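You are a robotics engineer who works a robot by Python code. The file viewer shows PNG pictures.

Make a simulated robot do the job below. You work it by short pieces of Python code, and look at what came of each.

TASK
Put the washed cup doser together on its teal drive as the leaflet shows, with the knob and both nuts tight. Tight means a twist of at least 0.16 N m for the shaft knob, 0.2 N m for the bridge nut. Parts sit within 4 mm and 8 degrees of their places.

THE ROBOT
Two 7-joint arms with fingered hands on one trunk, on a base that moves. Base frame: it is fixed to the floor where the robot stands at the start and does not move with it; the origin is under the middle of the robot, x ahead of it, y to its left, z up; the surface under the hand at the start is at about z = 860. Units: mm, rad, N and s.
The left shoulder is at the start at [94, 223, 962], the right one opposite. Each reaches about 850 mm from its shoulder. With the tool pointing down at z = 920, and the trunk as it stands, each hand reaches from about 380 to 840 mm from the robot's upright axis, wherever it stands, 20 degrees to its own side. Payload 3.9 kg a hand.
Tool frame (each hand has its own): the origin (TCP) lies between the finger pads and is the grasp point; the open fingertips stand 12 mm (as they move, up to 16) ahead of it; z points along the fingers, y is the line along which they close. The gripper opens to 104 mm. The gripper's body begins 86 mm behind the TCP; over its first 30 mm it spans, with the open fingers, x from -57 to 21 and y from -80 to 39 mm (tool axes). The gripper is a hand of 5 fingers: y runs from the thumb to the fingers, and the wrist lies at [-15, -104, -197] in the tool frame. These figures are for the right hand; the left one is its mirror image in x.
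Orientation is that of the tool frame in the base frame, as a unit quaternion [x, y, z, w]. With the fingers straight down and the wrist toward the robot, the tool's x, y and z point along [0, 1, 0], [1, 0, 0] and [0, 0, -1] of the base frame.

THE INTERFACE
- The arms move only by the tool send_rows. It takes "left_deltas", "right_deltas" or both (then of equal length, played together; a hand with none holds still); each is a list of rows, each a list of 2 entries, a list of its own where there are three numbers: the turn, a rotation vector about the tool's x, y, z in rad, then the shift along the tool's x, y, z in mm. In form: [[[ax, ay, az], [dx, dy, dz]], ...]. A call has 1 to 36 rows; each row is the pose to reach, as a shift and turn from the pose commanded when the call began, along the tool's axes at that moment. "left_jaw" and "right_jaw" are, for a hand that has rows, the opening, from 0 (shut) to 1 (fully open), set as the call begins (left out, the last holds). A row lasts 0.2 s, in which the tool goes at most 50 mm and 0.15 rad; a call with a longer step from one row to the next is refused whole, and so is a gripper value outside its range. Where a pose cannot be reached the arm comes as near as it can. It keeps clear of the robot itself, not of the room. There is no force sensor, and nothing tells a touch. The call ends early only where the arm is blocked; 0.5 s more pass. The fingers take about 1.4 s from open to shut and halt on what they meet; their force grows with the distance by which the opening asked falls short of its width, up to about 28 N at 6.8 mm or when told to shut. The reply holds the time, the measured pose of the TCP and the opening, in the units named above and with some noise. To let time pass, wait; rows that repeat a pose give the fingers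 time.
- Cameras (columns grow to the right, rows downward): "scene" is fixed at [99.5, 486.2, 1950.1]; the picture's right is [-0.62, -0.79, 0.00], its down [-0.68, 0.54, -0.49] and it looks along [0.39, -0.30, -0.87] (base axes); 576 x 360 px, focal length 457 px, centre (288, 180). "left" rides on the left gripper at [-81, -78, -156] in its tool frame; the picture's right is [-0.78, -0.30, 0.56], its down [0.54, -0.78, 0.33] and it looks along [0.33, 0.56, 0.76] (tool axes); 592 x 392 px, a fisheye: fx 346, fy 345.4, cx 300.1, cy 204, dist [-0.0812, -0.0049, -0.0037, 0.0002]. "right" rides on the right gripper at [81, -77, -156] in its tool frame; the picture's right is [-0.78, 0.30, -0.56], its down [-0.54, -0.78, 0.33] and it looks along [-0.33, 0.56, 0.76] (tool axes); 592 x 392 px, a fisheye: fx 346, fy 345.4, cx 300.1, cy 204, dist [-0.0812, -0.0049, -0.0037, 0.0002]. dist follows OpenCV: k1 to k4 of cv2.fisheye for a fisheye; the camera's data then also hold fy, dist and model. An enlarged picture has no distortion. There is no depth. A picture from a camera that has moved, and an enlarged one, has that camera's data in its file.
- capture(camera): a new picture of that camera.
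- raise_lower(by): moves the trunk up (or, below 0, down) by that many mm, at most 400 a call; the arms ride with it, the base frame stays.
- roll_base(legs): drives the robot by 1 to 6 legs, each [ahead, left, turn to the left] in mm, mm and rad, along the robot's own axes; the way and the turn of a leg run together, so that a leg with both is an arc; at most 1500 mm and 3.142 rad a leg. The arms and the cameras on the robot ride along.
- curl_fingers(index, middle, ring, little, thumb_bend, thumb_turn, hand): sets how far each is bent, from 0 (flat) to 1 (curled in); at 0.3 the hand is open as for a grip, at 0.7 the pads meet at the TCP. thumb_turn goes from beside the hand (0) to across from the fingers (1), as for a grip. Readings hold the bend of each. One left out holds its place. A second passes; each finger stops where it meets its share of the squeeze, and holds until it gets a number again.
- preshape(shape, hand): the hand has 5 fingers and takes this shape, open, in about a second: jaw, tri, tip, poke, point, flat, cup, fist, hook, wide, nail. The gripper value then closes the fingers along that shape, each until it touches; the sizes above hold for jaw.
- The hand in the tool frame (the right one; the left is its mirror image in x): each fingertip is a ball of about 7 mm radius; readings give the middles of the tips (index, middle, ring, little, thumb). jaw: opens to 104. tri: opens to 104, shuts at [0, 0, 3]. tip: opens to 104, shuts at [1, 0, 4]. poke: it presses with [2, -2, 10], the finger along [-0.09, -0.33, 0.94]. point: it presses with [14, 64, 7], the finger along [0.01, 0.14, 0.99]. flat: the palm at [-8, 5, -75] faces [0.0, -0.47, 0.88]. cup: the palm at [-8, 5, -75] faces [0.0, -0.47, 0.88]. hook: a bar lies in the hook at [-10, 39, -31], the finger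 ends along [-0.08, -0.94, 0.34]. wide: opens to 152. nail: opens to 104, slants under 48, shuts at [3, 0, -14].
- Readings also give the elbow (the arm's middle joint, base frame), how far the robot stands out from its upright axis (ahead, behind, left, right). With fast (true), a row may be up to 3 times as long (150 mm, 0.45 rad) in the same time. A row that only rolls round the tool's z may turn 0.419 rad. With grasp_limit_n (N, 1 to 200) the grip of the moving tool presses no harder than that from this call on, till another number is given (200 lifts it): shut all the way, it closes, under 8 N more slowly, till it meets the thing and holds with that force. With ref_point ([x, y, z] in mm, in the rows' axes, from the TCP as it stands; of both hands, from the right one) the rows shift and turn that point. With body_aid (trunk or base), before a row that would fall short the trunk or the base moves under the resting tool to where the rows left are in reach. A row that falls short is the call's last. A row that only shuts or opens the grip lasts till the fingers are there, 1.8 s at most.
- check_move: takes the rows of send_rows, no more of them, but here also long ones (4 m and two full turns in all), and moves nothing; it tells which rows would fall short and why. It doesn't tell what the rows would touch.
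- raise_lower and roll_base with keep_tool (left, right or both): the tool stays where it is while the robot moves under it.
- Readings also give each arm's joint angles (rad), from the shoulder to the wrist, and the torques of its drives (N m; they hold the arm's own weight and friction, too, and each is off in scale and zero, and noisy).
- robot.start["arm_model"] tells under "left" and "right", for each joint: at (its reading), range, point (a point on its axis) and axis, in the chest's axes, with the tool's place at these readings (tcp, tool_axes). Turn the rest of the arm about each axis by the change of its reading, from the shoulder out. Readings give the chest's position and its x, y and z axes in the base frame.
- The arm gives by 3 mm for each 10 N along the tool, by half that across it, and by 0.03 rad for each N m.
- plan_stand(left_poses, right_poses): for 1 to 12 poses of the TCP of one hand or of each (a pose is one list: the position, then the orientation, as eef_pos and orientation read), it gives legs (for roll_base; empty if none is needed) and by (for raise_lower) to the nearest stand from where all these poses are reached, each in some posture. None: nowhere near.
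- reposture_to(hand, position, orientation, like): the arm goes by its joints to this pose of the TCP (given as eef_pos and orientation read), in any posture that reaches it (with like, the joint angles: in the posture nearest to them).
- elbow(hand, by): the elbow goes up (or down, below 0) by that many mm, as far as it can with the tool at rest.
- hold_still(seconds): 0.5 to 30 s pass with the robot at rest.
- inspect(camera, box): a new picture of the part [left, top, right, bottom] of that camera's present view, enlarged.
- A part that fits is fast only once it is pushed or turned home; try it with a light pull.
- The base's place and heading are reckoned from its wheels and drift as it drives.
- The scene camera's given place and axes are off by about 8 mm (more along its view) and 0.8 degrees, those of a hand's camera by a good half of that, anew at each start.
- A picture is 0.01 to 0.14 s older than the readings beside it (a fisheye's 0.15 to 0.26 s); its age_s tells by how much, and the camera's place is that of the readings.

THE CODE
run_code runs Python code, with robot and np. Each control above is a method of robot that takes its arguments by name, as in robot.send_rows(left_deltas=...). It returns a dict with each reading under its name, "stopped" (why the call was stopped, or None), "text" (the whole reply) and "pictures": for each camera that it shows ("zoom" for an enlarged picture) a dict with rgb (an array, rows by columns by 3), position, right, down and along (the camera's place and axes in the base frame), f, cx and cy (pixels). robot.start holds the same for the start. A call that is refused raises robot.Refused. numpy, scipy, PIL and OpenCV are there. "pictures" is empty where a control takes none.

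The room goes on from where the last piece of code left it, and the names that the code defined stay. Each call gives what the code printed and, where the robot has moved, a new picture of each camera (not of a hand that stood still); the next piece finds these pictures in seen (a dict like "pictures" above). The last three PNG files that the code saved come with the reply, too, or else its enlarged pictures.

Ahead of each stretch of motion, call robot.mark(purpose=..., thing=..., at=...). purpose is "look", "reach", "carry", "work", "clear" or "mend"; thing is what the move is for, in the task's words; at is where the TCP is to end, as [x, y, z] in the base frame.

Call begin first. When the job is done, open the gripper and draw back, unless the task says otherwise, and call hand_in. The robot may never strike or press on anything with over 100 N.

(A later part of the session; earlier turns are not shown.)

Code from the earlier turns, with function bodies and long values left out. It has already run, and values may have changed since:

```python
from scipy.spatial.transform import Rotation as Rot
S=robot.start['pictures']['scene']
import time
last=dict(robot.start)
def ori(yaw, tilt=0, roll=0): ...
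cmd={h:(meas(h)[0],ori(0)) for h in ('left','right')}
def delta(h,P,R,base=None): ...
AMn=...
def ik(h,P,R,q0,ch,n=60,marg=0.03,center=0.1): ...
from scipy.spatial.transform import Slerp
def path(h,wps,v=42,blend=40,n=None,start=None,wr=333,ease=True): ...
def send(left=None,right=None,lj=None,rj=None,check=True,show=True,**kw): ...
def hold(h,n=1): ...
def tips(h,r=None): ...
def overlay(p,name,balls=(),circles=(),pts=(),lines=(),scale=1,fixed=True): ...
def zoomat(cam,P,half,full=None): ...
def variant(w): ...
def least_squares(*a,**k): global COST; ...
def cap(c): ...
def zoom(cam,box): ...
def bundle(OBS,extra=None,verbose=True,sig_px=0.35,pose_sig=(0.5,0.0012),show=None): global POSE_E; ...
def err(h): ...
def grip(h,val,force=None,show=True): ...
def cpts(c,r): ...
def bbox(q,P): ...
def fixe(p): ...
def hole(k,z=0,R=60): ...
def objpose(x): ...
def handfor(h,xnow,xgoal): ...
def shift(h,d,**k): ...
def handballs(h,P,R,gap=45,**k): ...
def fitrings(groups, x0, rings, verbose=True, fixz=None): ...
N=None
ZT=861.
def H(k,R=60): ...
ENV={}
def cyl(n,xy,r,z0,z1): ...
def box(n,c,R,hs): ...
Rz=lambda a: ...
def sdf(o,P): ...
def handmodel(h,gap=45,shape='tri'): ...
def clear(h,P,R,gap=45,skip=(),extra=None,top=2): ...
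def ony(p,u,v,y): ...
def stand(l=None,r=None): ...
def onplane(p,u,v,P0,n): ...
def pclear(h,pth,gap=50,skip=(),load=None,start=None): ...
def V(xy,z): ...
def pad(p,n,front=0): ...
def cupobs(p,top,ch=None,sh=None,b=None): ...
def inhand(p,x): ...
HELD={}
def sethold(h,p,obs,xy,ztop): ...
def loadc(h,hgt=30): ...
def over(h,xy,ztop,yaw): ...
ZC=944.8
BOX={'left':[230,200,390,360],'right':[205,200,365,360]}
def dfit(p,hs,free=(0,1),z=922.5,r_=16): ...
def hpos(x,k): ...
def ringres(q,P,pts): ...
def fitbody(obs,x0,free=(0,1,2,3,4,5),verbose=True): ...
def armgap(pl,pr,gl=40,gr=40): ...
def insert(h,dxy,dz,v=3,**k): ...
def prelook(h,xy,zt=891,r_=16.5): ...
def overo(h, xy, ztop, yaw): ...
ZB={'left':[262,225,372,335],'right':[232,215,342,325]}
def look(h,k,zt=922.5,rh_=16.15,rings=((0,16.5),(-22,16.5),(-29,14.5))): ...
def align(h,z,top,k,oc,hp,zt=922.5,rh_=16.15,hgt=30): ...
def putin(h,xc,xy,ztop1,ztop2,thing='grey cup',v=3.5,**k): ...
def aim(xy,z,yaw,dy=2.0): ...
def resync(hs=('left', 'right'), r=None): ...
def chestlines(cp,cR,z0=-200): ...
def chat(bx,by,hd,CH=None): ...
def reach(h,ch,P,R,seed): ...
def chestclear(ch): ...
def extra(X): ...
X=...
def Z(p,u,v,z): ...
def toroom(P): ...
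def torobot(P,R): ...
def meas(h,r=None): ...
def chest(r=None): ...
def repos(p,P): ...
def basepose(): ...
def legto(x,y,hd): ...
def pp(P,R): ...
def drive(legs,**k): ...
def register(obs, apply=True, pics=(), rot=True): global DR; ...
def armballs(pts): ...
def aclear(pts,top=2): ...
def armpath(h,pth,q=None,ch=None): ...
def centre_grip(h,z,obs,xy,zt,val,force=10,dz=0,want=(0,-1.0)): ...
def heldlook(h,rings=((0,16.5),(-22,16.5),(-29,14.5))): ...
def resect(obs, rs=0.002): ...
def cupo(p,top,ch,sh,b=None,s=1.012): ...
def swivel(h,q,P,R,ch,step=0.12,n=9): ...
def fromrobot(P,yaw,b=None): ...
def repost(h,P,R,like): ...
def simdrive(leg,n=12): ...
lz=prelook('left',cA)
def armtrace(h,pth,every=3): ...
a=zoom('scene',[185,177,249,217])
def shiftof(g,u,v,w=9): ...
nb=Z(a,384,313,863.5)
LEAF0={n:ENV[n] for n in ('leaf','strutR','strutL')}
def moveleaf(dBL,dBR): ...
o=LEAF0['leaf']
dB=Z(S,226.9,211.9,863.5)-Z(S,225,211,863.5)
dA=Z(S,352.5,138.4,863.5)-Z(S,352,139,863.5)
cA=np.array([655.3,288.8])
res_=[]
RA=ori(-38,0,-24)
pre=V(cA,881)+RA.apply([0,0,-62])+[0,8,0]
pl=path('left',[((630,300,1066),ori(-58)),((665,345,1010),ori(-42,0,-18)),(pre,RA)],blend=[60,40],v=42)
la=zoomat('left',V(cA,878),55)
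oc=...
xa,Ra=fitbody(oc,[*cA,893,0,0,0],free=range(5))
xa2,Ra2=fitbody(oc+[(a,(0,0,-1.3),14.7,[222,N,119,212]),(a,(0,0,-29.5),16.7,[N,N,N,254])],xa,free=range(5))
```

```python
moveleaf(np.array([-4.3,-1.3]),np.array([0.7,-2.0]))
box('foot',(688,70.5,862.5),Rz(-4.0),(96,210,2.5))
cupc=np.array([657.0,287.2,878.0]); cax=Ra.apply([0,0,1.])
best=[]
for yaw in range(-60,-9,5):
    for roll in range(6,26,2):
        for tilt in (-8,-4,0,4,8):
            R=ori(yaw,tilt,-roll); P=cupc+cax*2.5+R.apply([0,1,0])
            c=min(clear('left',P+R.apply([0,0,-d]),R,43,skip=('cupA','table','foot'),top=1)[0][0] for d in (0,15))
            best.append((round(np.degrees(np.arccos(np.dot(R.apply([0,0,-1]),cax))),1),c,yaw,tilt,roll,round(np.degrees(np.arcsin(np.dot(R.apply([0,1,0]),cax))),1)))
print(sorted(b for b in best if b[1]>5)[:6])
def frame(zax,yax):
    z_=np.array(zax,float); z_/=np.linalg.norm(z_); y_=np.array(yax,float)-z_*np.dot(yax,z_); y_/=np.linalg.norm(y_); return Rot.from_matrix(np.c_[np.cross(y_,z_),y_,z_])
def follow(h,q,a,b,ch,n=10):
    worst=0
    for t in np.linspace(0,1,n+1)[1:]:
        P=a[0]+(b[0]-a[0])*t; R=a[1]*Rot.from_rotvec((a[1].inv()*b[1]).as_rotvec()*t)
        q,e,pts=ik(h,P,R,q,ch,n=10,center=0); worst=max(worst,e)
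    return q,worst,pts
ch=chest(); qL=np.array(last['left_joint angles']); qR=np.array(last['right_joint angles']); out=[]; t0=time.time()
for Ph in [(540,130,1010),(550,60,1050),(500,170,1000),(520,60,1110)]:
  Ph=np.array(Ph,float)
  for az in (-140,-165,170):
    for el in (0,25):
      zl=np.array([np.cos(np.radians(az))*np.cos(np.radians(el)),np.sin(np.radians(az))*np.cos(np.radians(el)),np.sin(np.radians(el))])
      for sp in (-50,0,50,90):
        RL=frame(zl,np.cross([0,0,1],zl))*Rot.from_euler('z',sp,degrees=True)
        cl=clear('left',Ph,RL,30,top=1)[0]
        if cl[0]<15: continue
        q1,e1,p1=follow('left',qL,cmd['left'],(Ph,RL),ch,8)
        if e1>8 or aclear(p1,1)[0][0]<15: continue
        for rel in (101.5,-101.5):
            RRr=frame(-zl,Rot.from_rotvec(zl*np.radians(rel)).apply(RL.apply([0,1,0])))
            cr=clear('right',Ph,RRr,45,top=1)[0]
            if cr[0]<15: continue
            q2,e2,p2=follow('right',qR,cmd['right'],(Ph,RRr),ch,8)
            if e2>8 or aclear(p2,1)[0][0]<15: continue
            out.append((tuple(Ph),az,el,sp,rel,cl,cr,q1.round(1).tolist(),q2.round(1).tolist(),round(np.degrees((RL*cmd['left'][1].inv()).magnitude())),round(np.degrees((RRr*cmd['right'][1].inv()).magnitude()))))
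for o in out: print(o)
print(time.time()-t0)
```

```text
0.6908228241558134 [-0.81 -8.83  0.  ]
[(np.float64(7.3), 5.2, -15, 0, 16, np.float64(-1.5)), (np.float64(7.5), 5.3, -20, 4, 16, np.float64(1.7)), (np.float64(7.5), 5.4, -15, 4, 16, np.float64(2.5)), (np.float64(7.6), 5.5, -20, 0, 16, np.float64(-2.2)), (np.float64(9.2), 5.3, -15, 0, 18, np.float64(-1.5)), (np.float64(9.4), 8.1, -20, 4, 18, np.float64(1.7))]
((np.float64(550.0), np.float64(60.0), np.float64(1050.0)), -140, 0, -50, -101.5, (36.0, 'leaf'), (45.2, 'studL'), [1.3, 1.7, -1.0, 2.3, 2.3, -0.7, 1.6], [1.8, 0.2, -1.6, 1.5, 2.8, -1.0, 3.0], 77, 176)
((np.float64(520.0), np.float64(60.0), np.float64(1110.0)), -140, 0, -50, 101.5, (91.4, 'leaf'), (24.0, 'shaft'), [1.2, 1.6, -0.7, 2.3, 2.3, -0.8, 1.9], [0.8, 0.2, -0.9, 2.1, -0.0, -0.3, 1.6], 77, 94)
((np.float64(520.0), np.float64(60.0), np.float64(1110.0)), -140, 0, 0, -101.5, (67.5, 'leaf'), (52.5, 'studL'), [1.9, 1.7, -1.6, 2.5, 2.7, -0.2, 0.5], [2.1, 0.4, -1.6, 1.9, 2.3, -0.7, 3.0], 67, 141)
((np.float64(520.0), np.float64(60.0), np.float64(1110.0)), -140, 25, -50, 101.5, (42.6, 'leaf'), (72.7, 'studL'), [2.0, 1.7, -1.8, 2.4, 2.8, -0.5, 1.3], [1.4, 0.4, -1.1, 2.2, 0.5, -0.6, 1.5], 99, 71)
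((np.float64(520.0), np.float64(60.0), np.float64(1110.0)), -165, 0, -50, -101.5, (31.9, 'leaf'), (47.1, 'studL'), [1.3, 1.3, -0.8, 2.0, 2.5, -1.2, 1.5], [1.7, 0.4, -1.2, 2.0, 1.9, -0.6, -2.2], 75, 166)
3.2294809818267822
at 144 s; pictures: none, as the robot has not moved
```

```python
def marg(h,q): m=AMn[h]['rng']; return min((q-m[:,0]).min(),(m[:,1]-q).min())
def follow(h,q,a,b,ch,n=10):
    worst=0; m6=9
    for t in np.linspace(0,1,n+1)[1:]:
        P=a[0]+(b[0]-a[0])*t; R=a[1]*Rot.from_rotvec((a[1].inv()*b[1]).as_rotvec()*t)
        q,e,pts=ik(h,P,R,q,ch,n=10,center=0); worst=max(worst,e); m6=min(m6,abs(q[5]))
    return q,worst,pts,m6
out=[]; t0=time.time()
for Ph in [(530,60,1090),(520,60,1130),(540,0,1110),(560,100,1130),(500,0,1140),(560,-60,1120)]:
  Ph=np.array(Ph,float)
  for az in (-90,-110,-130,-150,-170):
    for el in (0,20,40):
      zl=np.array([np.cos(np.radians(az))*np.cos(np.radians(el)),np.sin(np.radians(az))*np.cos(np.radians(el)),np.sin(np.radians(el))])
      for sp in (-120,-90,-60,-30,0,30):
        RL=frame(zl,np.cross([0,0,1],zl))*Rot.from_euler('z',sp,degrees=True)
        cl=clear('left',Ph,RL,30,top=1)[0]
        if cl[0]<30: continue
        q1,e1,p1,m1=follow('left',qL,cmd['left'],(Ph,RL),ch,7)
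        if e1>8 or aclear(p1,1)[0][0]<25 or marg('left',q1)<0.12 or abs(q1[5])<0.35: continue
        for rel in (101.5,-101.5):
            RRr=frame(-zl,Rot.from_rotvec(zl*np.radians(rel)).apply(RL.apply([0,1,0])))
            cr=clear('right',Ph,RRr,45,top=1)[0]
            if cr[0]<30 or (RRr*cmd['right'][1].inv()).magnitude()>2.3: continue
            q2,e2,p2,m2=follow('right',qR,cmd['right'],(Ph,RRr),ch,7)
            if e2>8 or aclear(p2,1)[0][0]<25 or marg('right',q2)<0.12: continue
            out.append((round(min(m1,m2),2),Ph.astype(int).tolist(),az,el,sp,rel,cl[0],cr[0],q1.round(1).tolist(),q2.round(1).tolist(),round(np.degrees((RL*cmd['left'][1].inv()).magnitude())),round(np.degrees((RRr*cmd['right'][1].inv()).magnitude()))))
for o in sorted(out,reverse=True)[:14]: print(o)
print(len(out),time.time()-t0)
```

```text
(np.float64(0.81), [500, 0, 1140], -150, 20, -60, 101.5, 46.3, 106.6, [1.3, 1.3, -0.8, 2.1, 2.5, -0.8, 1.9], [1.4, 0.5, -1.1, 2.3, 0.3, -0.9, 1.8], 98, 71)
(np.float64(0.77), [520, 60, 1130], -150, 0, -60, 101.5, 78.8, 44.5, [1.2, 1.3, -0.5, 2.1, 2.3, -1.2, 2.0], [1.0, 0.2, -1.1, 2.3, -0.4, -0.8, 2.0], 80, 90)
(np.float64(0.75), [560, 100, 1130], -130, 0, -90, 101.5, 67.5, 45.3, [0.5, 1.7, 0.1, 2.1, 2.6, -1.2, 2.3], [1.2, 0.1, -1.1, 2.1, 0.2, -0.8, 2.3], 106, 90)
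(np.float64(0.71), [500, 0, 1140], -130, 20, -90, 101.5, 44.3, 112.1, [1.2, 1.3, -0.6, 2.2, 2.3, -0.9, 2.6], [1.6, 0.5, -1.1, 2.2, 1.0, -0.7, 1.9], 117, 70)
(np.float64(0.67), [520, 60, 1130], -130, 0, -90, 101.5, 84.5, 73.5, [1.1, 1.2, -0.3, 2.2, 2.2, -1.4, 2.8], [1.2, 0.3, -1.1, 2.2, 0.3, -0.7, 2.3], 106, 90)
(np.float64(0.64), [530, 60, 1090], -130, 0, -90, 101.5, 45.2, 34.7, [1.0, 1.4, -0.3, 2.2, 2.2, -1.3, 2.6], [1.1, 0.3, -1.1, 2.2, 0.3, -0.6, 2.2], 106, 90)
(np.float64(0.34), [500, 0, 1140], -110, 0, -90, 101.5, 84.8, 47.3, [0.1, 2.1, 0.5, 2.3, 2.5, -0.6, 2.8], [1.4, 0.5, -1.1, 1.9, 2.0, -0.3, 0.9], 117, 92)
(np.float64(0.3), [540, 0, 1110], -130, 20, -60, 101.5, 43.7, 50.6, [1.3, 1.5, -0.9, 2.3, 2.2, -0.4, 2.1], [1.4, 0.4, -1.1, 2.0, 1.0, -0.3, 1.1], 101, 75)
(np.float64(0.3), [520, 60, 1130], -130, 0, -60, 101.5, 110.6, 36.3, [0.9, 1.5, -0.2, 2.4, 2.1, -1.0, 2.4], [1.0, 0.2, -1.0, 2.1, 0.3, -0.3, 1.6], 86, 94)
(np.float64(0.27), [560, 100, 1130], -110, 0, -90, 101.5, 84.0, 53.0, [0.8, 2.1, -0.3, 2.3, 2.7, -0.9, 2.4], [1.4, 0.2, -1.2, 1.9, 1.1, -0.3, 1.7], 117, 92)
(np.float64(0.2), [520, 60, 1130], -110, 0, -90, 101.5, 103.7, 57.4, [0.5, 2.0, 0.0, 2.4, 2.6, -0.7, 2.7], [1.4, 0.4, -1.2, 2.0, 1.4, -0.2, 1.5], 117, 92)
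(np.float64(0.18), [500, 0, 1140], -130, 0, -60, 101.5, 100.6, 51.5, [1.3, 1.1, -0.4, 2.3, 1.8, -1.2, 2.7], [1.1, 0.4, -0.9, 2.1, 0.7, -0.2, 1.4], 86, 94)
(np.float64(0.12), [500, 0, 1140], -150, 0, -30, 101.5, 88.1, 47.0, [1.4, 1.3, -0.8, 2.2, 2.1, -0.7, 1.7], [0.9, 0.3, -0.8, 2.1, 0.1, -0.1, 1.3], 69, 96)
(np.float64(0.1), [560, -60, 1120], -130, 20, 0, 101.5, 39.6, 34.7, [1.9, 1.2, -2.0, 2.3, 2.1, 0.6, 1.1], [1.3, 0.1, -0.7, 1.2, 2.4, -1.1, -1.3], 86, 108)
16 36.52217364311218
at 144 s; pictures: none, as the robot has not moved
```

```python
RA=ori(-21,3,-18); PA=cupc+cax*3.5+RA.apply([0,1,0])-np.array([1.2,1.0,1.5])
pl=path('left',[(PA+RA.apply([0,0,-28])+[0,4,0],RA),(PA,RA)],blend=12,v=22)
pclear('left',pl,45,skip=('cupA',))
robot.mark(purpose='mend',thing='fallen grey cup',at=PA.tolist())
r=send(pl)
lz=zoom('left',BOX['left']); overlay(lz,'a.png',lines=[xa[:3]+Ra.apply(cpts((0,0,zz),rr_)) for zz,rr_ in [(0,12.6),(-8,16.7),(-30,16.7)]],pts=[lz['tcp']]); print(inhand(lz,xa))
```

```text
left 9 rows, clear [(3.2, 'foot', 8), (7.0, 'leaf', 8), (7.1, 'table', 8), (58.7, 'funnel', 0)]
left hand would fall short: row 6, 7, 8, 9 (row 6: joint 4 at its end (1 is at the shoulder); short by 6.0 mm and 0.035 rad; the last pose is in reach with the trunk moved by 50.0 mm; with body_aid the robot looks for a place from which the rows are in reach)
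left fingertips at the last pose, as now bent (base frame): [[684.0, 272.0, 881.0], [689.0, 286.0, 876.0], [664.0, 332.0, 924.0], [668.0, 344.0, 928.0], [628.0, 301.0, 876.0]]
Traceback (most recent call last):
  File "code139", line 6, in <module>
    r=send(pl)
  File "code26", line 47, in send
    if 'fall short' in t: print(t); raise Exception('not sent')
                                    ^^^^^^^^^^^^^^^^^^^^^^^^^^^
Exception: not sent
at 144 s; pictures: scene
```

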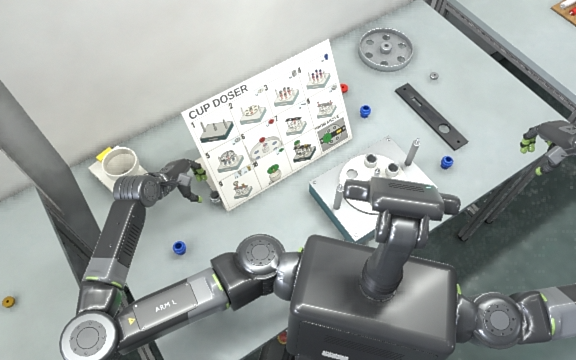

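```python
best=[]; ch=chest(); qL=np.array(last['left_joint angles'])
for yaw in range(-50,-19,5):
    for roll in range(14,28,2):
        for tilt in (0,4,8):
            R=ori(yaw,tilt,-roll); P=cupc+cax*3.5+R.apply([0,1,0])
            c=min(clear('left',P+R.apply([0,0,-d]),R,43,skip=('cupA','table','foot'),top=1)[0][0] for d in (0,15))
            if c>5:
                q,e,_=ik('left',P,R,qL,ch,n=15,center=0)
                if e<1 and q[3]<2.44: best.append((float(round(np.degrees(np.arccos(np.dot(R.apply([0,0,-1]),cax))),1)),c,yaw,tilt,roll,float(round(np.degrees(np.arcsin(np.dot(R.apply([0,1,0]),cax))),1)),float(q[3].round(2))))
print(sorted(best)[:8])
```

```text
[(12.9, 6.7, -35, 0, 20, -4.4, 2.42), (13.5, 5.1, -40, 0, 20, -5.1, 2.38), (14.2, 9.6, -35, 4, 22, -0.4, 2.42), (14.6, 7.9, -40, 4, 22, -1.1, 2.38), (14.8, 9.9, -35, 0, 22, -4.4, 2.4), (14.9, 6.5, -40, 8, 22, 2.9, 2.4), (15.1, 6.1, -45, 4, 22, -1.7, 2.34), (15.2, 5.2, -45, 8, 22, 2.3, 2.35)]
at 144 s; pictures: none, as the robot has not moved
```

```python
RA=ori(-36,3,-21); PA=cupc+cax*3.5+RA.apply([0,1,0])-np.array([1.0,0.8,1.2])
pl=path('left',[(PA+RA.apply([0,0,-28])+[0,3,0],RA),(PA,RA)],blend=12,v=22)
pclear('left',pl,45,skip=('cupA',))
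r=send(pl)
lz=zoom('left',BOX['left']); overlay(lz,'a.png',lines=[xa[:3]+Ra.apply(cpts((0,0,zz),rr_)) for zz,rr_ in [(0,12.6),(-8,16.7),(-30,16.7)]],pts=[lz['tcp']]); print(inhand(lz,xa),lz['Rt'].inv().apply(cupc-lz['tcp']))
```

```text
left 5 rows, clear [(3.1, 'foot', 4), (6.7, 'leaf', 4), (7.1, 'table', 4), (59.7, 'funnel', 0)]
clock 145.0 stopped None base [166.2, 240.9, -0.906] chest [172.2, 235.7, 1081.4]
left [655.79 285.62 879.7 ] err [-1.07 -0.74 -0.61] [-0.21  0.    0.07] gap 44.4 q [ 1.48  2.35 -1.59  2.43  1.61 -0.56  0.44]
right [ 183.81 -267.91 1107.9 ] err [-1.1   0.61 -0.8 ] [-0.  0.  0.] gap 43.0 q [ 1.93  1.23 -1.02  1.97  1.73 -1.63  0.36]
(array([ -0.24,   0.07, -12.31]), array([-0.23, -0.02, -0.97])) [2.66 0.61 0.98]
at 145 s; pictures: scene, left, a.png
```

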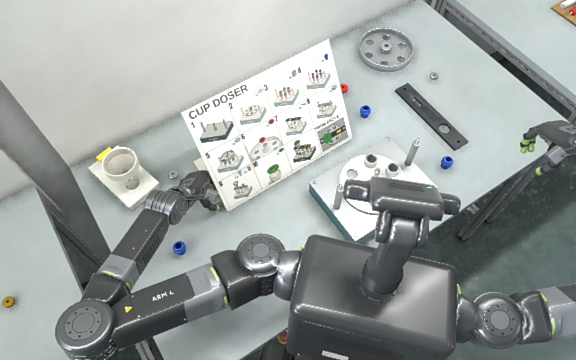

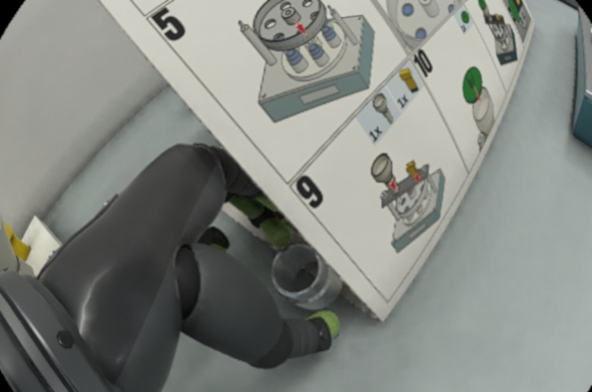

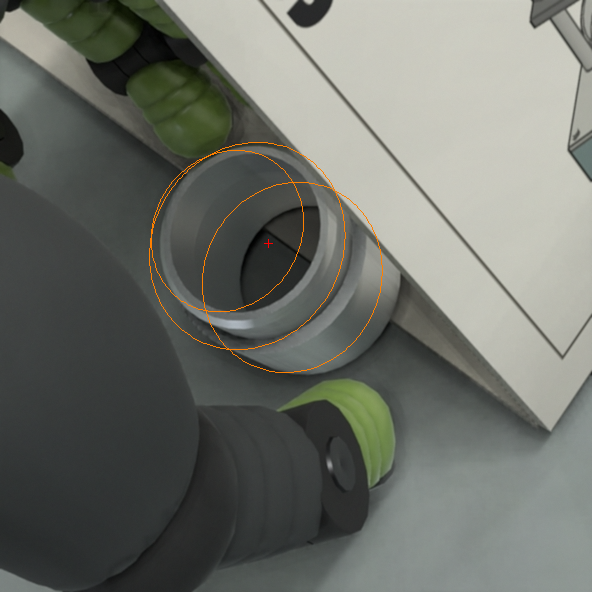

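```python
r=send(hold('left',4),lj=0.215,grasp_limit_n=14,show=False,check=False); print(r['left_finger_gap'],r['left_fingertips'])
ENV.pop('cupA')
p0,R0_=cmd['left']; w=(p0+[12,34,38],ori(-40,3,-21))
pl=path('left',[(p0+[2,6,8],R0_),w],blend=5,v=25); pclear('left',pl,30,skip=('table','foot'))
r=send(pl); print(r['left_finger_gap'],r['left_fingertips'])
lz=zoom('left',ZB['left'])
```

```text
28.9 [[-8.8, 19.8, 3.3], [9.1, 22.4, 3.0], [24.9, -6.0, -65.3], [36.3, -6.1, -70.0], [-0.2, -19.1, 1.3]]
left 3 rows, clear [(9.1, 'leaf', 0), (60.7, 'funnel', 2), (79.1, 'strutL', 0), (87.4, 'rack', 1)]
clock 147.9 stopped None base [166.2, 240.9, -0.906] chest [172.2, 235.8, 1081.4]
left [669.58 321.01 918.9 ] err [0.72 0.65 0.59] [-0.15  0.18 -0.35] gap 28.8 q [ 1.57  2.41 -1.48  2.3   1.97 -0.78  0.08]
right [ 183.71 -267.81 1108.  ] err [-1.19  0.71 -0.7 ] [-0.  0.  0.] gap 43.0 q [ 1.93  1.23 -1.02  1.97  1.73 -1.63  0.36]
28.8 [[-8.8, 19.8, 3.3], [9.1, 22.4, 3.0], [25.7, -5.3, -64.7], [37.0, -6.2, -69.7], [-0.2, -19.1, 1.3]]
at 148 s; pictures: scene, left, 385_zoom.png
```

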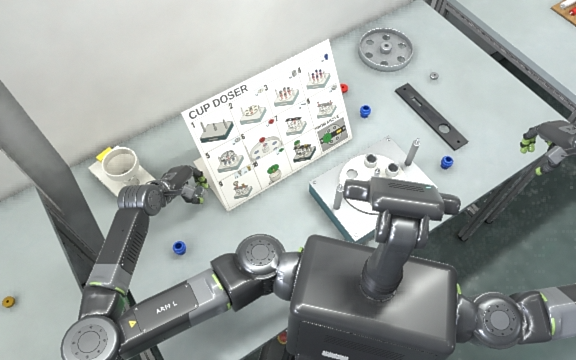

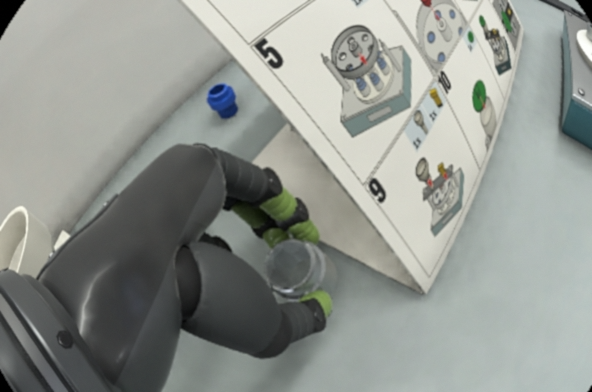

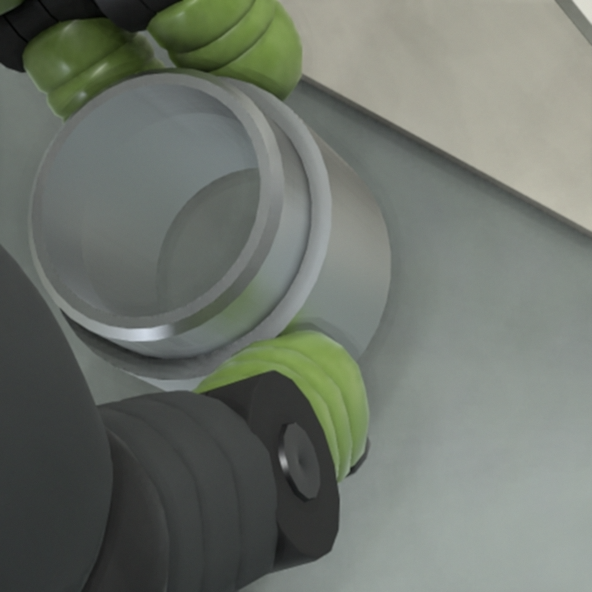

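```python
oc=[(lz,(0,0,0),12.6,[(37,215),(170,86),(260,185),(140,316)]),(lz,(0,0,-8),16.7,[(332,205),(290,110),(295,315),(170,378)]),(lz,(0,0,-30),12.6,[(157,275),(200,190),(255,170)]),(lz,(0,0,-29.5),16.7,[(391,265),(370,190),(375,325)])]
xa,Ra=fitbody(oc,[*(lz['tcp']+lz['Rt'].apply([0,0,-12])),0,0,0],free=range(5)); SP,AX=inhand(lz,xa); print(SP,AX)  # spigot face centre, axis pointing out of the spigot
Ph=np.array([515,40,1125.]); az,el=-150,12
zl=np.array([np.cos(np.radians(az))*np.cos(np.radians(el)),np.sin(np.radians(az))*np.cos(np.radians(el)),np.sin(np.radians(el))])
Rc_=frame(zl,np.cross([0,0,1],zl))*Rot.from_euler('z',-60,degrees=True)
fixr=frame(-AX,[0,1,0])   # cup-aligned frame in the left tool frame
RL=Rc_*fixr.inv(); topL=SP-AX*30
PLh=Ph-RL.apply(SP-AX*15)
RRr=frame(-zl,Rot.from_rotvec(zl*np.radians(101.5)).apply(Rc_.apply([0,1,0])))
Ptop=PLh+RL.apply(topL); PRh=Ptop-zl*11; PRpre=PRh+zl*45
pl=path('left',[((650,335,1040),ori(-55,0,-10)),((590,170,1105),Slerp([0,1],Rot.concatenate([ori(-62),RL]))(0.4)),(PLh,RL)],blend=[50,60],v=44)
pr=path('right',[((330,-130,1170),Slerp([0,1],Rot.concatenate([cmd['right'][1],RRr]))(0.55)),(PRpre,RRr)],blend=70,n=len(pl))
pclear('left',pl,30); armtrace('left',pl,3); pclear('right',pr,48); armtrace('right',pr,3); armgap(pl,pr,30,48)
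print(robot.check_move(left_deltas=[delta('left',*x) for x in pl],right_deltas=[delta('right',*x) for x in pr])['text'])
print(armgap([(PLh,RL)],[(PRh,RRr)],29,48),armgap([(PLh,RL)],[(PRh,RRr)],29,29),armgap([(PLh,RL)],[(PRh,RRr)],46,29))
```

```text
fit [672.77 322.93 932.72  -9.01   4.27   0.  ] res [[2, -4, -2, -5], [5, -1, 5, -1], [0, 2, -1], [1, 0, -1]]
[ -0.75   1.88 -13.84] [-0.2   0.01 -0.98]
left 20 rows, clear [(11.9, 'leaf', 1), (49.7, 'table', 0), (53.8, 'foot', 0), (62.2, 'strutL', 5)]
0 [667. 322. 933.] [ 1.6  2.4 -1.4  2.3  2.  -0.8  0.1] 0 [ 414.  664. 1113.] [(130, 'funnel')]
3 [ 643.  315. 1045.] [ 1.4  2.3 -0.9  2.2  2.2 -1.3  0.1] 0 [ 454.  651. 1141.] [(161, 'table')]
6 [ 608.  219. 1086.] [ 1.   2.  -0.4  2.1  2.3 -1.4  0.6] 0 [ 553.  596. 1169.] [(134, 'leaf')]
9 [ 579.  151. 1108.] [ 0.6  1.9  0.   2.   2.5 -1.3  1. ] 0 [ 603.  552. 1168.] [(109, 'leaf')]
12 [ 557.  111. 1115.] [ 0.5  1.8  0.   2.1  2.6 -1.1  1.2] 0 [ 614.  543. 1159.] [(75, 'leaf')]
15 [ 535.   72. 1122.] [ 0.4  1.8 -0.   2.2  2.7 -0.9  1.4] 0 [ 623.  537. 1145.] [(53, 'leaf')]
18 [ 518.   43. 1127.] [ 0.3  1.7  0.1  2.3  2.8 -0.6  1.6] 0 [ 631.  529. 1137.] [(59, 'leaf')]
19 [ 517.   40. 1127.] [ 0.2  1.7  0.1  2.3  2.8 -0.6  1.6] 0 [ 632.  528. 1135.] [(60, 'leaf')]
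right 20 rows, clear [(84.4, 'studL', 19), (98.9, 'postL', 19), (108.8, 'shaft', 19), (122.3, 'studR', 17)]
0 [ 190. -263. 1111.] [ 1.9  1.2 -1.   2.   1.7 -1.6  0.4] 0 [-148. -214. 1114.] [(266, 'table')]
3 [ 231. -224. 1128.] [ 1.9  1.2 -1.   2.   1.8 -1.4  0.5] 0 [-146. -216. 1112.] [(266, 'table')]
6 [ 277. -181. 1147.] [ 1.9  1.2 -0.9  2.1  1.8 -1.2  0.7] 0 [-139. -220. 1109.] [(266, 'table')]
9 [ 324. -136. 1162.] [ 1.8  1.1 -0.9  2.2  1.7 -1.   1. ] 0 [-125. -228. 1103.] [(266, 'table')]
12 [ 376.  -84. 1159.] [ 1.7  1.  -1.   2.4  1.2 -0.7  1.4] 0 [ -87. -244. 1089.] [(255, 'studR')]
15 [ 430.  -28. 1146.] [ 1.5  0.7 -1.   2.5  0.5 -0.8  1.9] 0 [   3. -257. 1029.] [(193, 'c3')]
18 [ 470.   12. 1136.] [ 1.3  0.5 -1.   2.4  0.1 -0.9  1.9] 0 [  76. -232.  958.] [(125, 'table')]
19 [ 473.   16. 1135.] [ 1.2  0.5 -1.   2.4  0.1 -0.9  1.9] 0 [  82. -228.  951.] [(117, 'table')]
hands apart (37, 19) 20
every row is in reach
left fingertips at the last pose, as now bent (base frame): [[526.0, 25.0, 1116.0], [515.0, 35.0, 1106.0], [550.0, 101.0, 1102.0], [545.0, 112.0, 1096.0], [517.0, 52.0, 1144.0]]
right fingertips at the last pose, as now bent (base frame): [[494.0, 8.0, 1158.0], [496.0, -3.0, 1146.0], [433.0, -23.0, 1123.0], [429.0, -33.0, 1114.0], [466.0, 35.0, 1115.0]]
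hands apart (13, 0) 1
hands apart (6, 0) 1
hands apart (12, 0) 1
13 6 12
at 148 s; pictures: scene
```

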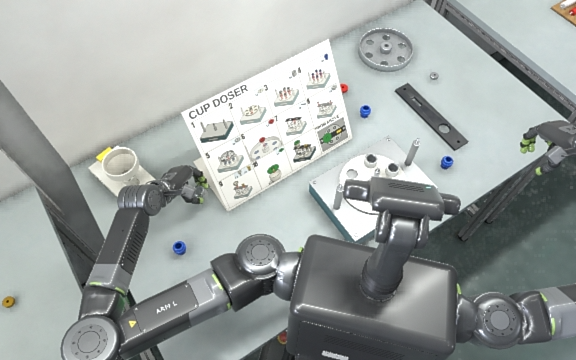

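```python
pl=path('left',[((660,352,1035),ori(-55,0,-12)),((590,170,1105),Slerp([0,1],Rot.concatenate([ori(-62),RL]))(0.4)),(PLh,RL)],blend=[45,60],v=44)
pr=path('right',[((330,-130,1170),Slerp([0,1],Rot.concatenate([cmd['right'][1],RRr]))(0.55)),(PRpre,RRr)],blend=70,n=len(pl))
pclear('left',pl,30)
t=robot.check_move(left_deltas=[delta('left',*x) for x in pl+[pl[-1]]*2],right_deltas=[delta('right',*x) for x in pr+[((PRh+PRpre)/2,RRr),(PRh,RRr)]])['text']; print(t)
assert 'fall short' not in t
robot.mark(purpose='mend',thing='grey cup, handed over to turn it upright',at=PLh.tolist())
r=send(pl,pr,rj=0.48)
lz=zoom('left',[240,195,400,355]); rz=zoom('right',[190,205,350,365])
```

```text
left 20 rows, clear [(18.9, 'leaf', 1), (49.5, 'table', 0), (54.1, 'foot', 0), (60.8, 'strutL', 6)]
every row is in reach
left fingertips at the last pose, as now bent (base frame): [[526.0, 25.0, 1116.0], [515.0, 35.0, 1106.0], [550.0, 101.0, 1102.0], [545.0, 112.0, 1096.0], [517.0, 52.0, 1144.0]]
right fingertips at the last pose, as now bent (base frame): [[532.0, 31.0, 1149.0], [534.0, 19.0, 1136.0], [471.0, 0.0, 1113.0], [467.0, -11.0, 1105.0], [504.0, 57.0, 1105.0]]
clock 153.0 stopped None base [166.2, 240.9, -0.906] chest [174.1, 233.5, 1079.9]
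left [ 515.96   40.46 1127.7 ] err [-1.01  0.32  0.44] [-0.09  0.   -0.25] gap 27.9 q [ 0.26  1.66  0.13  2.28  2.69 -0.64  1.74]
right [ 471.94   14.03 1134.9 ] err [-1.55 -2.01 -0.29] [0.26 0.09 0.13] gap 49.2 q [ 1.22  0.45 -1.    2.43  0.12 -0.87  1.9 ]
at 153 s; pictures: scene, right, left, 392_zoom.png, 393_zoom.png
```

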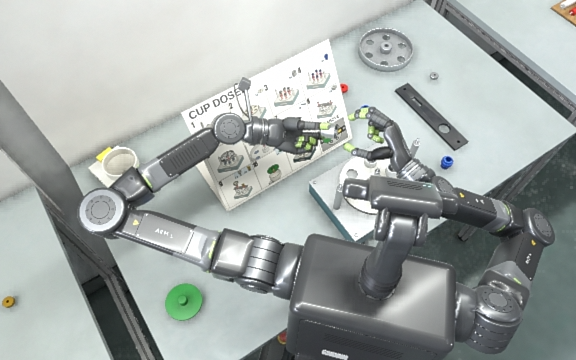

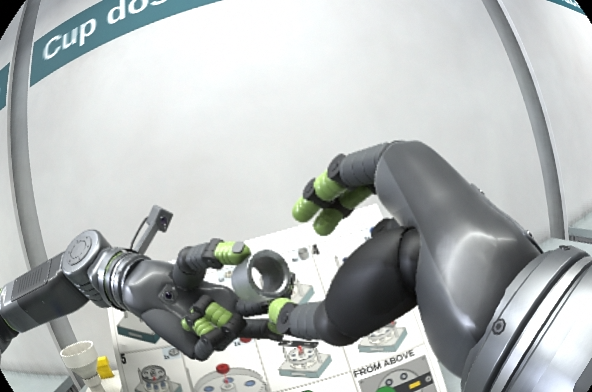

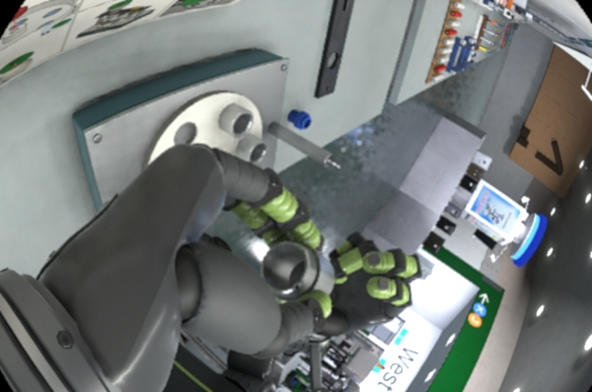

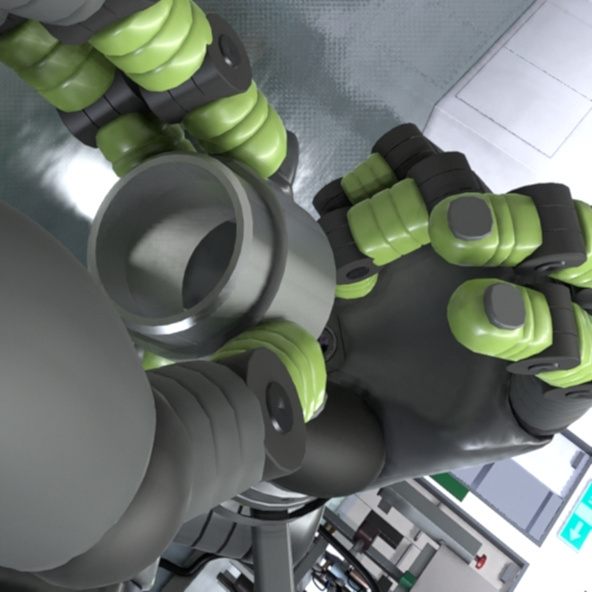

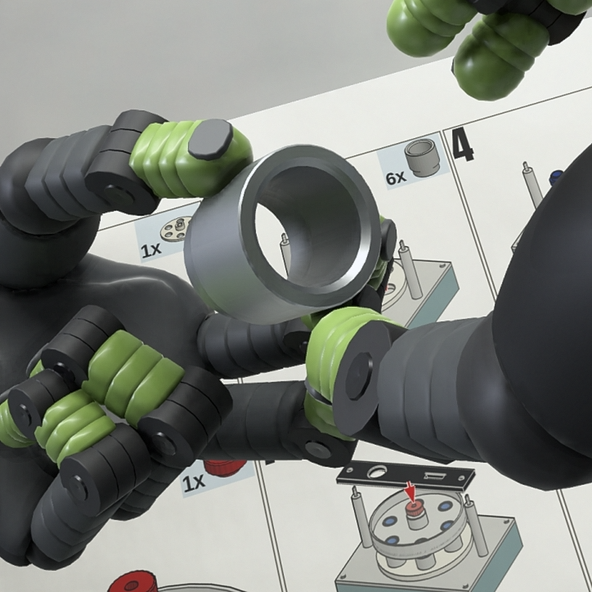

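```python
def rv(axis):
    a=np.cross([0,0,1.],axis); return np.degrees(a/np.linalg.norm(a)*np.arccos(axis[2]/np.linalg.norm(axis)))[:2]
oc=cupo(rz,[(238,215),(262,160),(305,144),(360,180),(380,240),(355,295),(310,311),(255,275)],[(251,220),(310,163),(370,238),(315,294)],[(184,245),(200,205),(200,290),(250,322)])
xr_,Rr_=fitbody(oc,[*Ptop,*rv(zl),0],free=range(5)); print(Ptop,inhand(rz,xr_))
ocl=[(lz,(0,0,-30),12.6,[(95,255),(185,164),(237,230),(160,318)]),(lz,(0,0,-22),16.7,[(290,240),(265,180),(262,315)]),(lz,(0,0,0),12.6,[(181,295),(200,245),(232,222)]),(lz,(0,0,-0.5),16.7,[(336,285),(320,225),(322,335)])]
xl_,Rl_=fitbody(ocl,xr_,free=range(5)); xj,Rj=fitbody(ocl+oc,xr_,free=range(5)); print(inhand(rz,xj))
axc=Rj.apply([0,0,1.]); tl=tips('left')[[0,1,4]]; print('left tips rel. to cup',[(round(float(np.dot(t-xj[:3],axc)),1),round(float(np.degrees(np.arctan2(*(rz['Rt'].inv().apply(t-xj[:3])[1::-1]))))))for t in tl])
```

```text
fit [ 500.61   34.35 1127.96   42.36  -64.3     0.  ] res [[0, 0, 2, -1, 1, 0, 1, 0], [0, -5, 1, -2], [4, -3, 1, -3]]
[ 502.29   32.66 1128.12] (array([ 2.09, -2.85, 36.22]), array([-0.02,  0.05, -1.  ]))
fit [ 500.82   34.53 1127.94   39.09  -64.6     0.  ] res [[0, -4, -3, -3], [3, 0, 0], [1, 1, 0], [0, 1, 1]]
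fit [ 501.     34.4  1127.92   40.24  -64.24    0.  ] res [[-1, -2, -3, -5], [4, 0, 0], [2, 0, -1], [0, 0, 1], [-1, 0, 2, -1, 0, 0, 1, -1], [-1, -5, 0, -2], [6, 0, 2, -3]]
(array([ 2.02, -2.71, 36.57]), array([ 0.01,  0.05, -1.  ]))
left tips rel. to cup [(-14.4, 155), (-11.6, -156), (-13.9, 22)]
at 153 s; pictures: none, as the robot has not moved
```

```python
def handto(h,p,x,want):
    # command that brings a measured part (top x[:3], axis) to 'want' in the tool frame with its axis along -z
    P,R=objpose(x); ax=R.apply([0,0,1.]); Rn=frame(-ax,p['Rt'].apply([0,1,0])); Pn=P-Rn.apply(want)
    return cmd[h][0]+(Pn-p['tcp']),(Rn*p['Rt'].inv())*cmd[h][1]
w=handto('right',rz,xj,[0,-0.5,-10.5]); w0=(w[0]+w[1].apply([0,0,-25]),w[1])
r=send(right=path('right',[w0,w],v=18,blend=10))
rz=zoom('right',[205,190,365,350]); lz=zoom('left',[240,195,400,355])
```

```text
clock 154.3 stopped None base [166.2, 240.9, -0.906] chest [173.9, 234.6, 1082.8]
left [ 516.36   40.56 1127.5 ] err [-0.61  0.41  0.24] [-0.19 -0.01 -0.14] gap 27.9 q [ 0.21  1.65  0.17  2.28  2.67 -0.64  1.75]
right [ 512.15   39.   1125.1 ] err [ 0.59 -3.06  0.01] [ 0.03  0.02 -0.06] gap 49.2 q [ 1.25  0.32 -1.08  2.32  0.08 -0.87  1.88]
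at 154 s; pictures: scene, right, 397_zoom.png, 398_zoom.png
```

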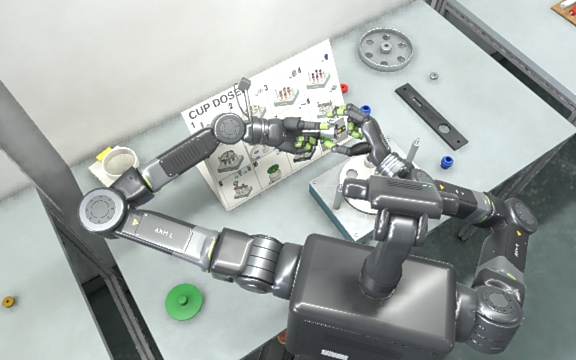

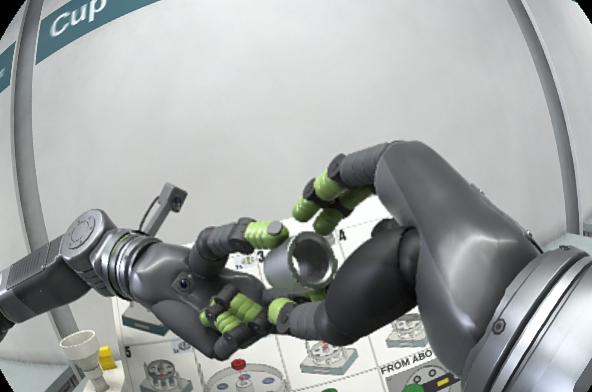

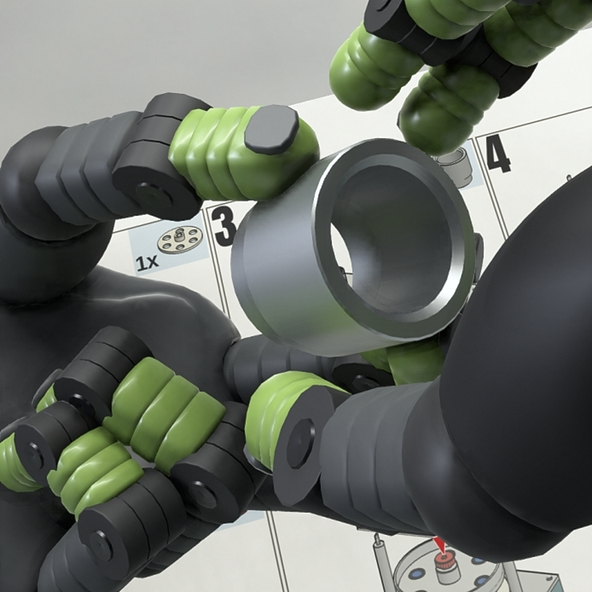

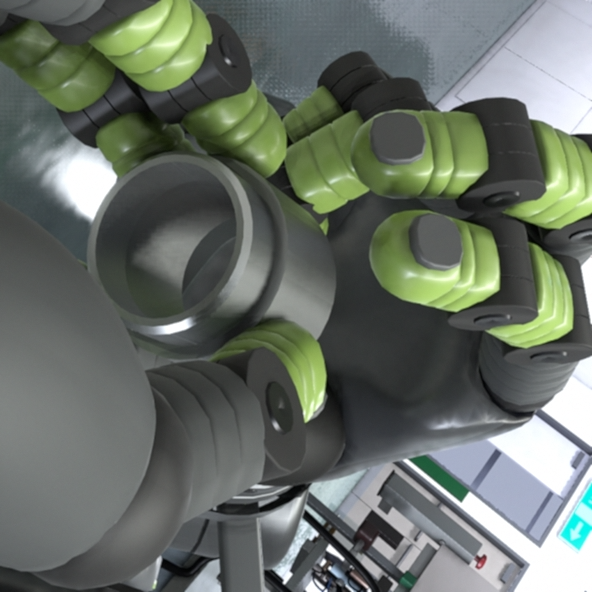

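```python
oc=cupo(rz,[(313,225),(335,160),(382,138),(440,170),(475,250),(400,343),(335,300)],[(329,220),(385,153),(463,245),(405,322)],[(243,265),(258,212),(262,320),(320,356)],[(230,265),(245,215),(245,315)])
x,R_=fitbody(oc,xj,free=range(5)); ih=inhand(rz,x); print(ih)
d=cmd['right'][1].apply([ih[0][0],ih[0][1]+0.5,0]); w=(cmd['right'][0]+d,cmd['right'][1]); print(d)
r=send(right=[w]*4,rj=0.215,grasp_limit_n=14,check=False); print(r['right_fingertips'])
rz=zoom('right',[205,190,365,350]); lz=zoom('left',[240,195,400,355])
```

```text
fit [ 502.23   35.39 1126.44   42.09  -64.25    0.  ] res [[0, 0, 1, -2, 1, 2, 1], [-1, 1, 0, -2], [-1, -7, 0, -2], [1, 0, 1]]
(array([  0.89,  -2.18, -10.41]), array([-0.03,  0.01, -1.  ]))
[-1.07  1.52 -0.42]
clock 155.6 stopped None base [166.2, 240.9, -0.906] chest [173.8, 234.5, 1082.8]
left [ 516.46   40.36 1128.2 ] err [-0.51  0.21  0.94] [-0.19 -0.01 -0.14] gap 27.8 q [ 0.2   1.65  0.17  2.28  2.67 -0.64  1.75]
right [ 511.36   39.6  1123.6 ] err [ 0.87 -3.97 -1.07] [ 0.03  0.02 -0.06] gap 28.7 q [ 1.24  0.32 -1.08  2.33  0.08 -0.88  1.88]
[[9.3, 20.9, 3.8], [-9.0, 19.8, 3.1], [-24.7, -6.9, -61.5], [-35.7, -7.8, -67.0], [0.1, -20.2, 2.2]]
at 156 s; pictures: scene, right, 401_zoom.png, 402_zoom.png
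```

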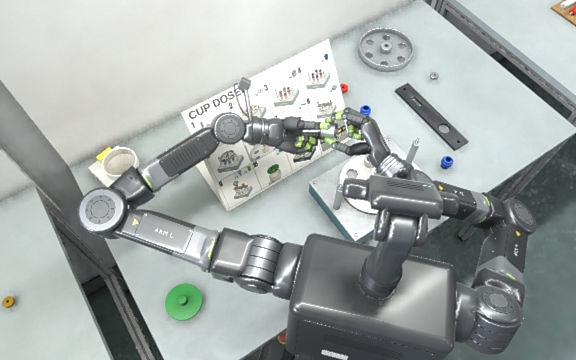

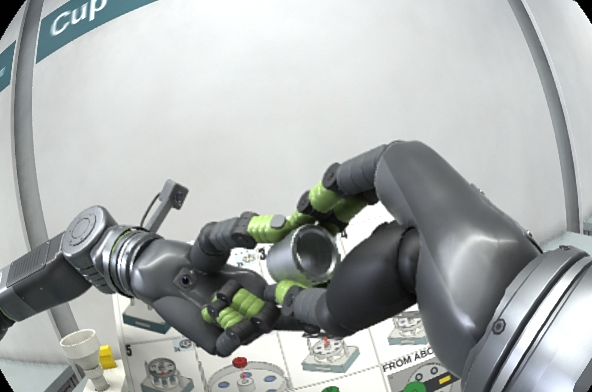

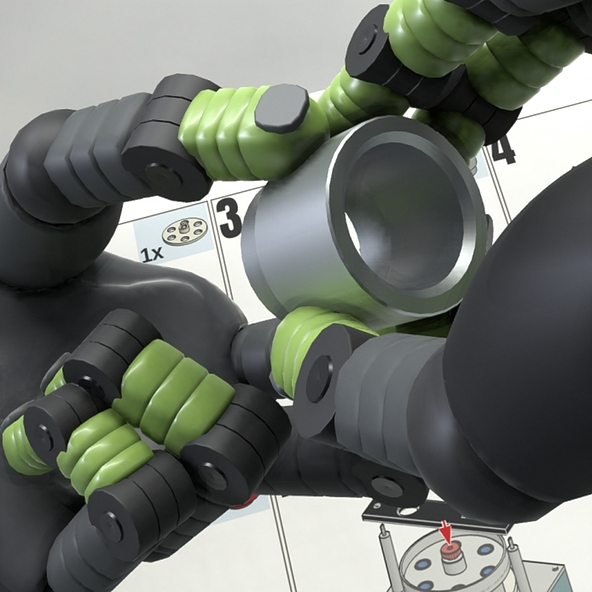

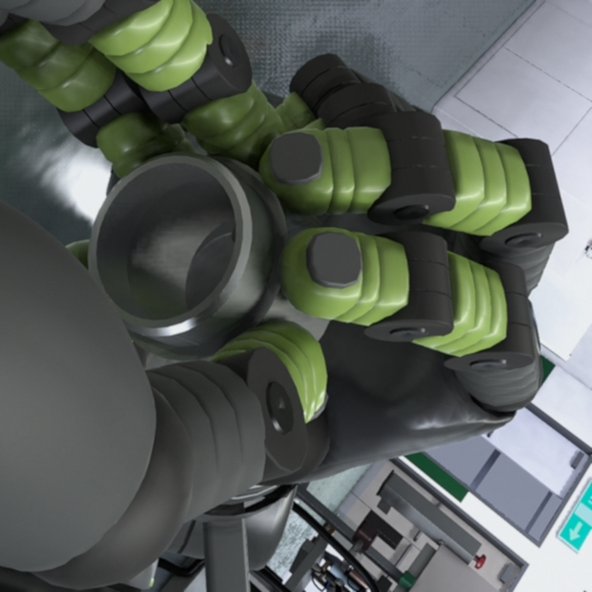

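```python
p0,R0_=cmd['left']; w=(p0+R0_.apply([0,0,-38]),R0_)
robot.mark(purpose='clear',thing='grey cup',at=w[0].tolist())
r=send(hold('left',3)+path('left',[w],v=25),lj=0.46); print(r['right_fingertips'])
rz=zoom('right',ZB['right'])
```

```text
clock 158.2 stopped None base [166.3, 240.9, -0.906] chest [174.4, 234.9, 1081.7]
left [ 543.76   64.64 1116.4 ] err [-0.75  0.86  0.43] [-0.13 -0.05 -0.16] gap 47.9 q [ 0.16  1.33  0.38  2.23  2.36 -0.95  1.98]
right [ 510.95   39.41 1123.9 ] err [ 0.46 -4.17 -0.77] [ 0.03  0.09 -0.11] gap 28.8 q [ 1.24  0.32 -1.08  2.33  0.08 -0.88  1.88]
[[9.3, 20.9, 3.8], [-8.2, 19.0, 2.7], [-25.6, -4.8, -65.9], [-37.5, -5.4, -70.5], [1.4, -21.3, 1.5]]
at 158 s; pictures: scene, left, 406_zoom.png
```

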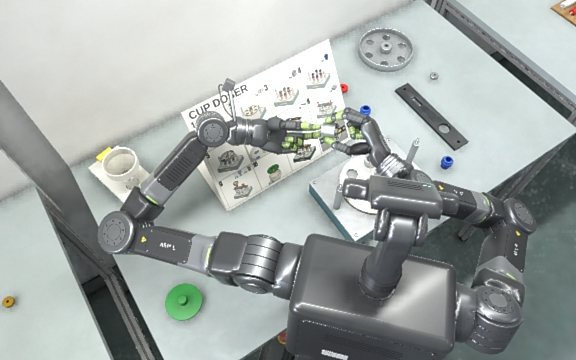

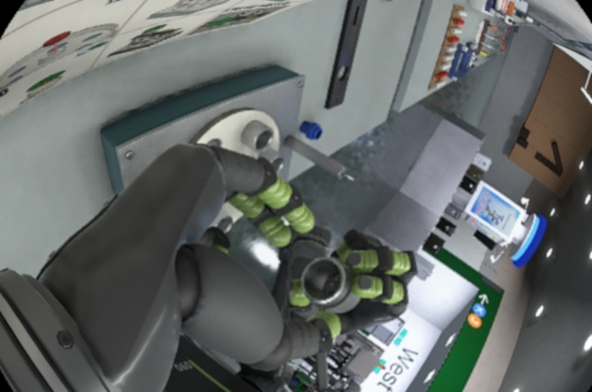

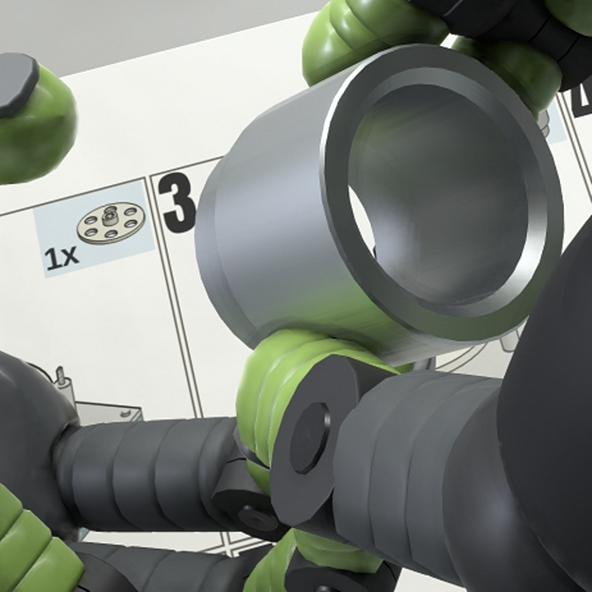

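```python
oc=cupo(rz,[(319,160),(345,80),(415,43),(510,90),(564,215),(530,315),(465,344),(360,270)],[(346,160),(420,69),(546,205),(460,317)],[(214,220),(232,150),(262,113),(232,295)],[(195,225),(210,175),(215,300)])
x,R_=fitbody(oc,xj,free=range(5)); HELD['right']=inhand(rz,x); print(HELD['right'])
print([(y,clear('right',V(H(0),935),ori(y),45,skip=('disc','drive'))[0]) for y in range(-30,21,10)])
g=overo('right',H(0),ZC+13,-8)
pr=path('right',[((480,5,1110),Slerp([0,1],Rot.concatenate([cmd['right'][1],g[1]]))(0.35)),(V(g[0],1060),g[1]),g],blend=[30,40],v=44)
WAITL=(np.array([800,365,1075.]),ori(-80))
pl=path('left',[((595,180,1120),Slerp([0,1],Rot.concatenate([cmd['left'][1],ori(-65)]))(0.65)),((650,345,1095),ori(-68)),WAITL],blend=[50,60],v=44)
pclear('right',pr,30,skip=('disc','drive'),load=loadc('right')); armtrace('right',pr,4); pclear('left',pl,48); armtrace('left',pl,4); armgap(pl,pr,48,30)
print(robot.check_move(left_deltas=[delta('left',*x) for x in pad(pl,max(len(pl),len(pr)))],right_deltas=[delta('right',*x) for x in pad(pr,max(len(pl),len(pr)))])['text'])
```

```text
fit [ 501.26   32.72 1130.48   42.31  -62.19    0.  ] res [[3, 2, 1, 0, 1, -1, 1, -5], [-1, -3, 0, 0], [-1, -2, 0, 0], [2, 1, -2]]
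(array([  1.82,   1.91, -12.81]), array([-0.02,  0.04, -1.  ]))
[(-30, (1.3, 'c1')), (-20, (3.6, 'c1')), (-10, (7.5, 'c1')), (0, (5.5, 'hub')), (10, (1.6, 'hub')), (20, (-1.0, 'shaft'))]
right 15 rows, clear [(13.2, 'hub', 14), (15.5, 'shaft', 14), (15.6, 'c1', 14), (54.2, 'c5', 11)]
0 [ 507.   40. 1123.] [ 1.3  0.3 -1.1  2.3  0.1 -0.9  1.9] 0 [ 123. -221.  959.] [(90, 'table')]
4 [ 479.    3. 1106.] [ 1.7  0.6 -1.2  2.3  0.9 -0.9  1.5] 0 [  71. -257. 1097.] [(178, 'studR')]
8 [ 472.  -15. 1076.] [ 2.   0.4 -1.3  2.1  1.4 -1.1  1.1] 0 [  97. -235. 1181.] [(205, 'studL')]
12 [468. -24. 973.] [ 2.   0.3 -1.5  2.1  1.3 -1.2  1.1] 0 [ 134. -227. 1167.] [(125, 'studL')]
14 [468. -24. 945.] [ 1.9  0.3 -1.6  2.1  1.2 -1.2  1.1] 0 [ 137. -230. 1152.] [(104, 'studL')]
left 23 rows, clear [(29.8, 'leaf', 19), (60.9, 'strutL', 6), (66.7, 'funnel', 22), (113.6, 'wall', 22)]
0 [ 546.   67. 1116.] [ 0.2  1.3  0.4  2.2  2.4 -1.   1.9] 0 [ 637.  520. 1010.] [(31, 'leaf')]
4 [ 563.  106. 1117.] [ 0.3  1.5  0.3  2.1  2.4 -1.3  1.6] 0 [ 642.  523. 1061.] [(45, 'leaf')]
8 [ 581.  148. 1119.] [ 0.4  1.6  0.4  2.   2.4 -1.5  1.2] 0 [ 635.  532. 1113.] [(98, 'leaf')]
12 [ 603.  204. 1116.] [ 0.5  1.6  0.5  2.   2.2 -1.7  0.9] 0 [ 636.  532. 1096.] [(134, 'funnel')]
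16 [ 639.  311. 1100.] [-0.5  1.4  1.8  2.1  2.  -2.   0.4] 0 [ 606.  565. 1040.] [(111, 'lidknob')]
20 [ 773.  361. 1079.] [-0.7  1.4  1.7  1.6  1.8 -1.9 -0.4] 0 [ 603.  570. 1042.] [(112, 'lidknob')]
22 [ 800.  365. 1075.] [-0.7  1.4  1.7  1.5  1.8 -1.9 -0.6] 0 [ 610.  563. 1052.] [(120, 'lidknob')]
hands apart (35, 0) 23
every row is in reach
left fingertips at the last pose, as now bent (base frame): [[798.0, 339.0, 1071.0], [816.0, 341.0, 1071.0], [825.0, 382.0, 1130.0], [836.0, 385.0, 1137.0], [796.0, 402.0, 1072.0]]
right fingertips at the last pose, as now bent (base frame): [[495.0, -17.0, 941.0], [491.0, -34.0, 942.0], [462.0, -46.0, 1010.0], [460.0, -57.0, 1014.0], [452.0, -19.0, 941.0]]
at 158 s; pictures: scene
```

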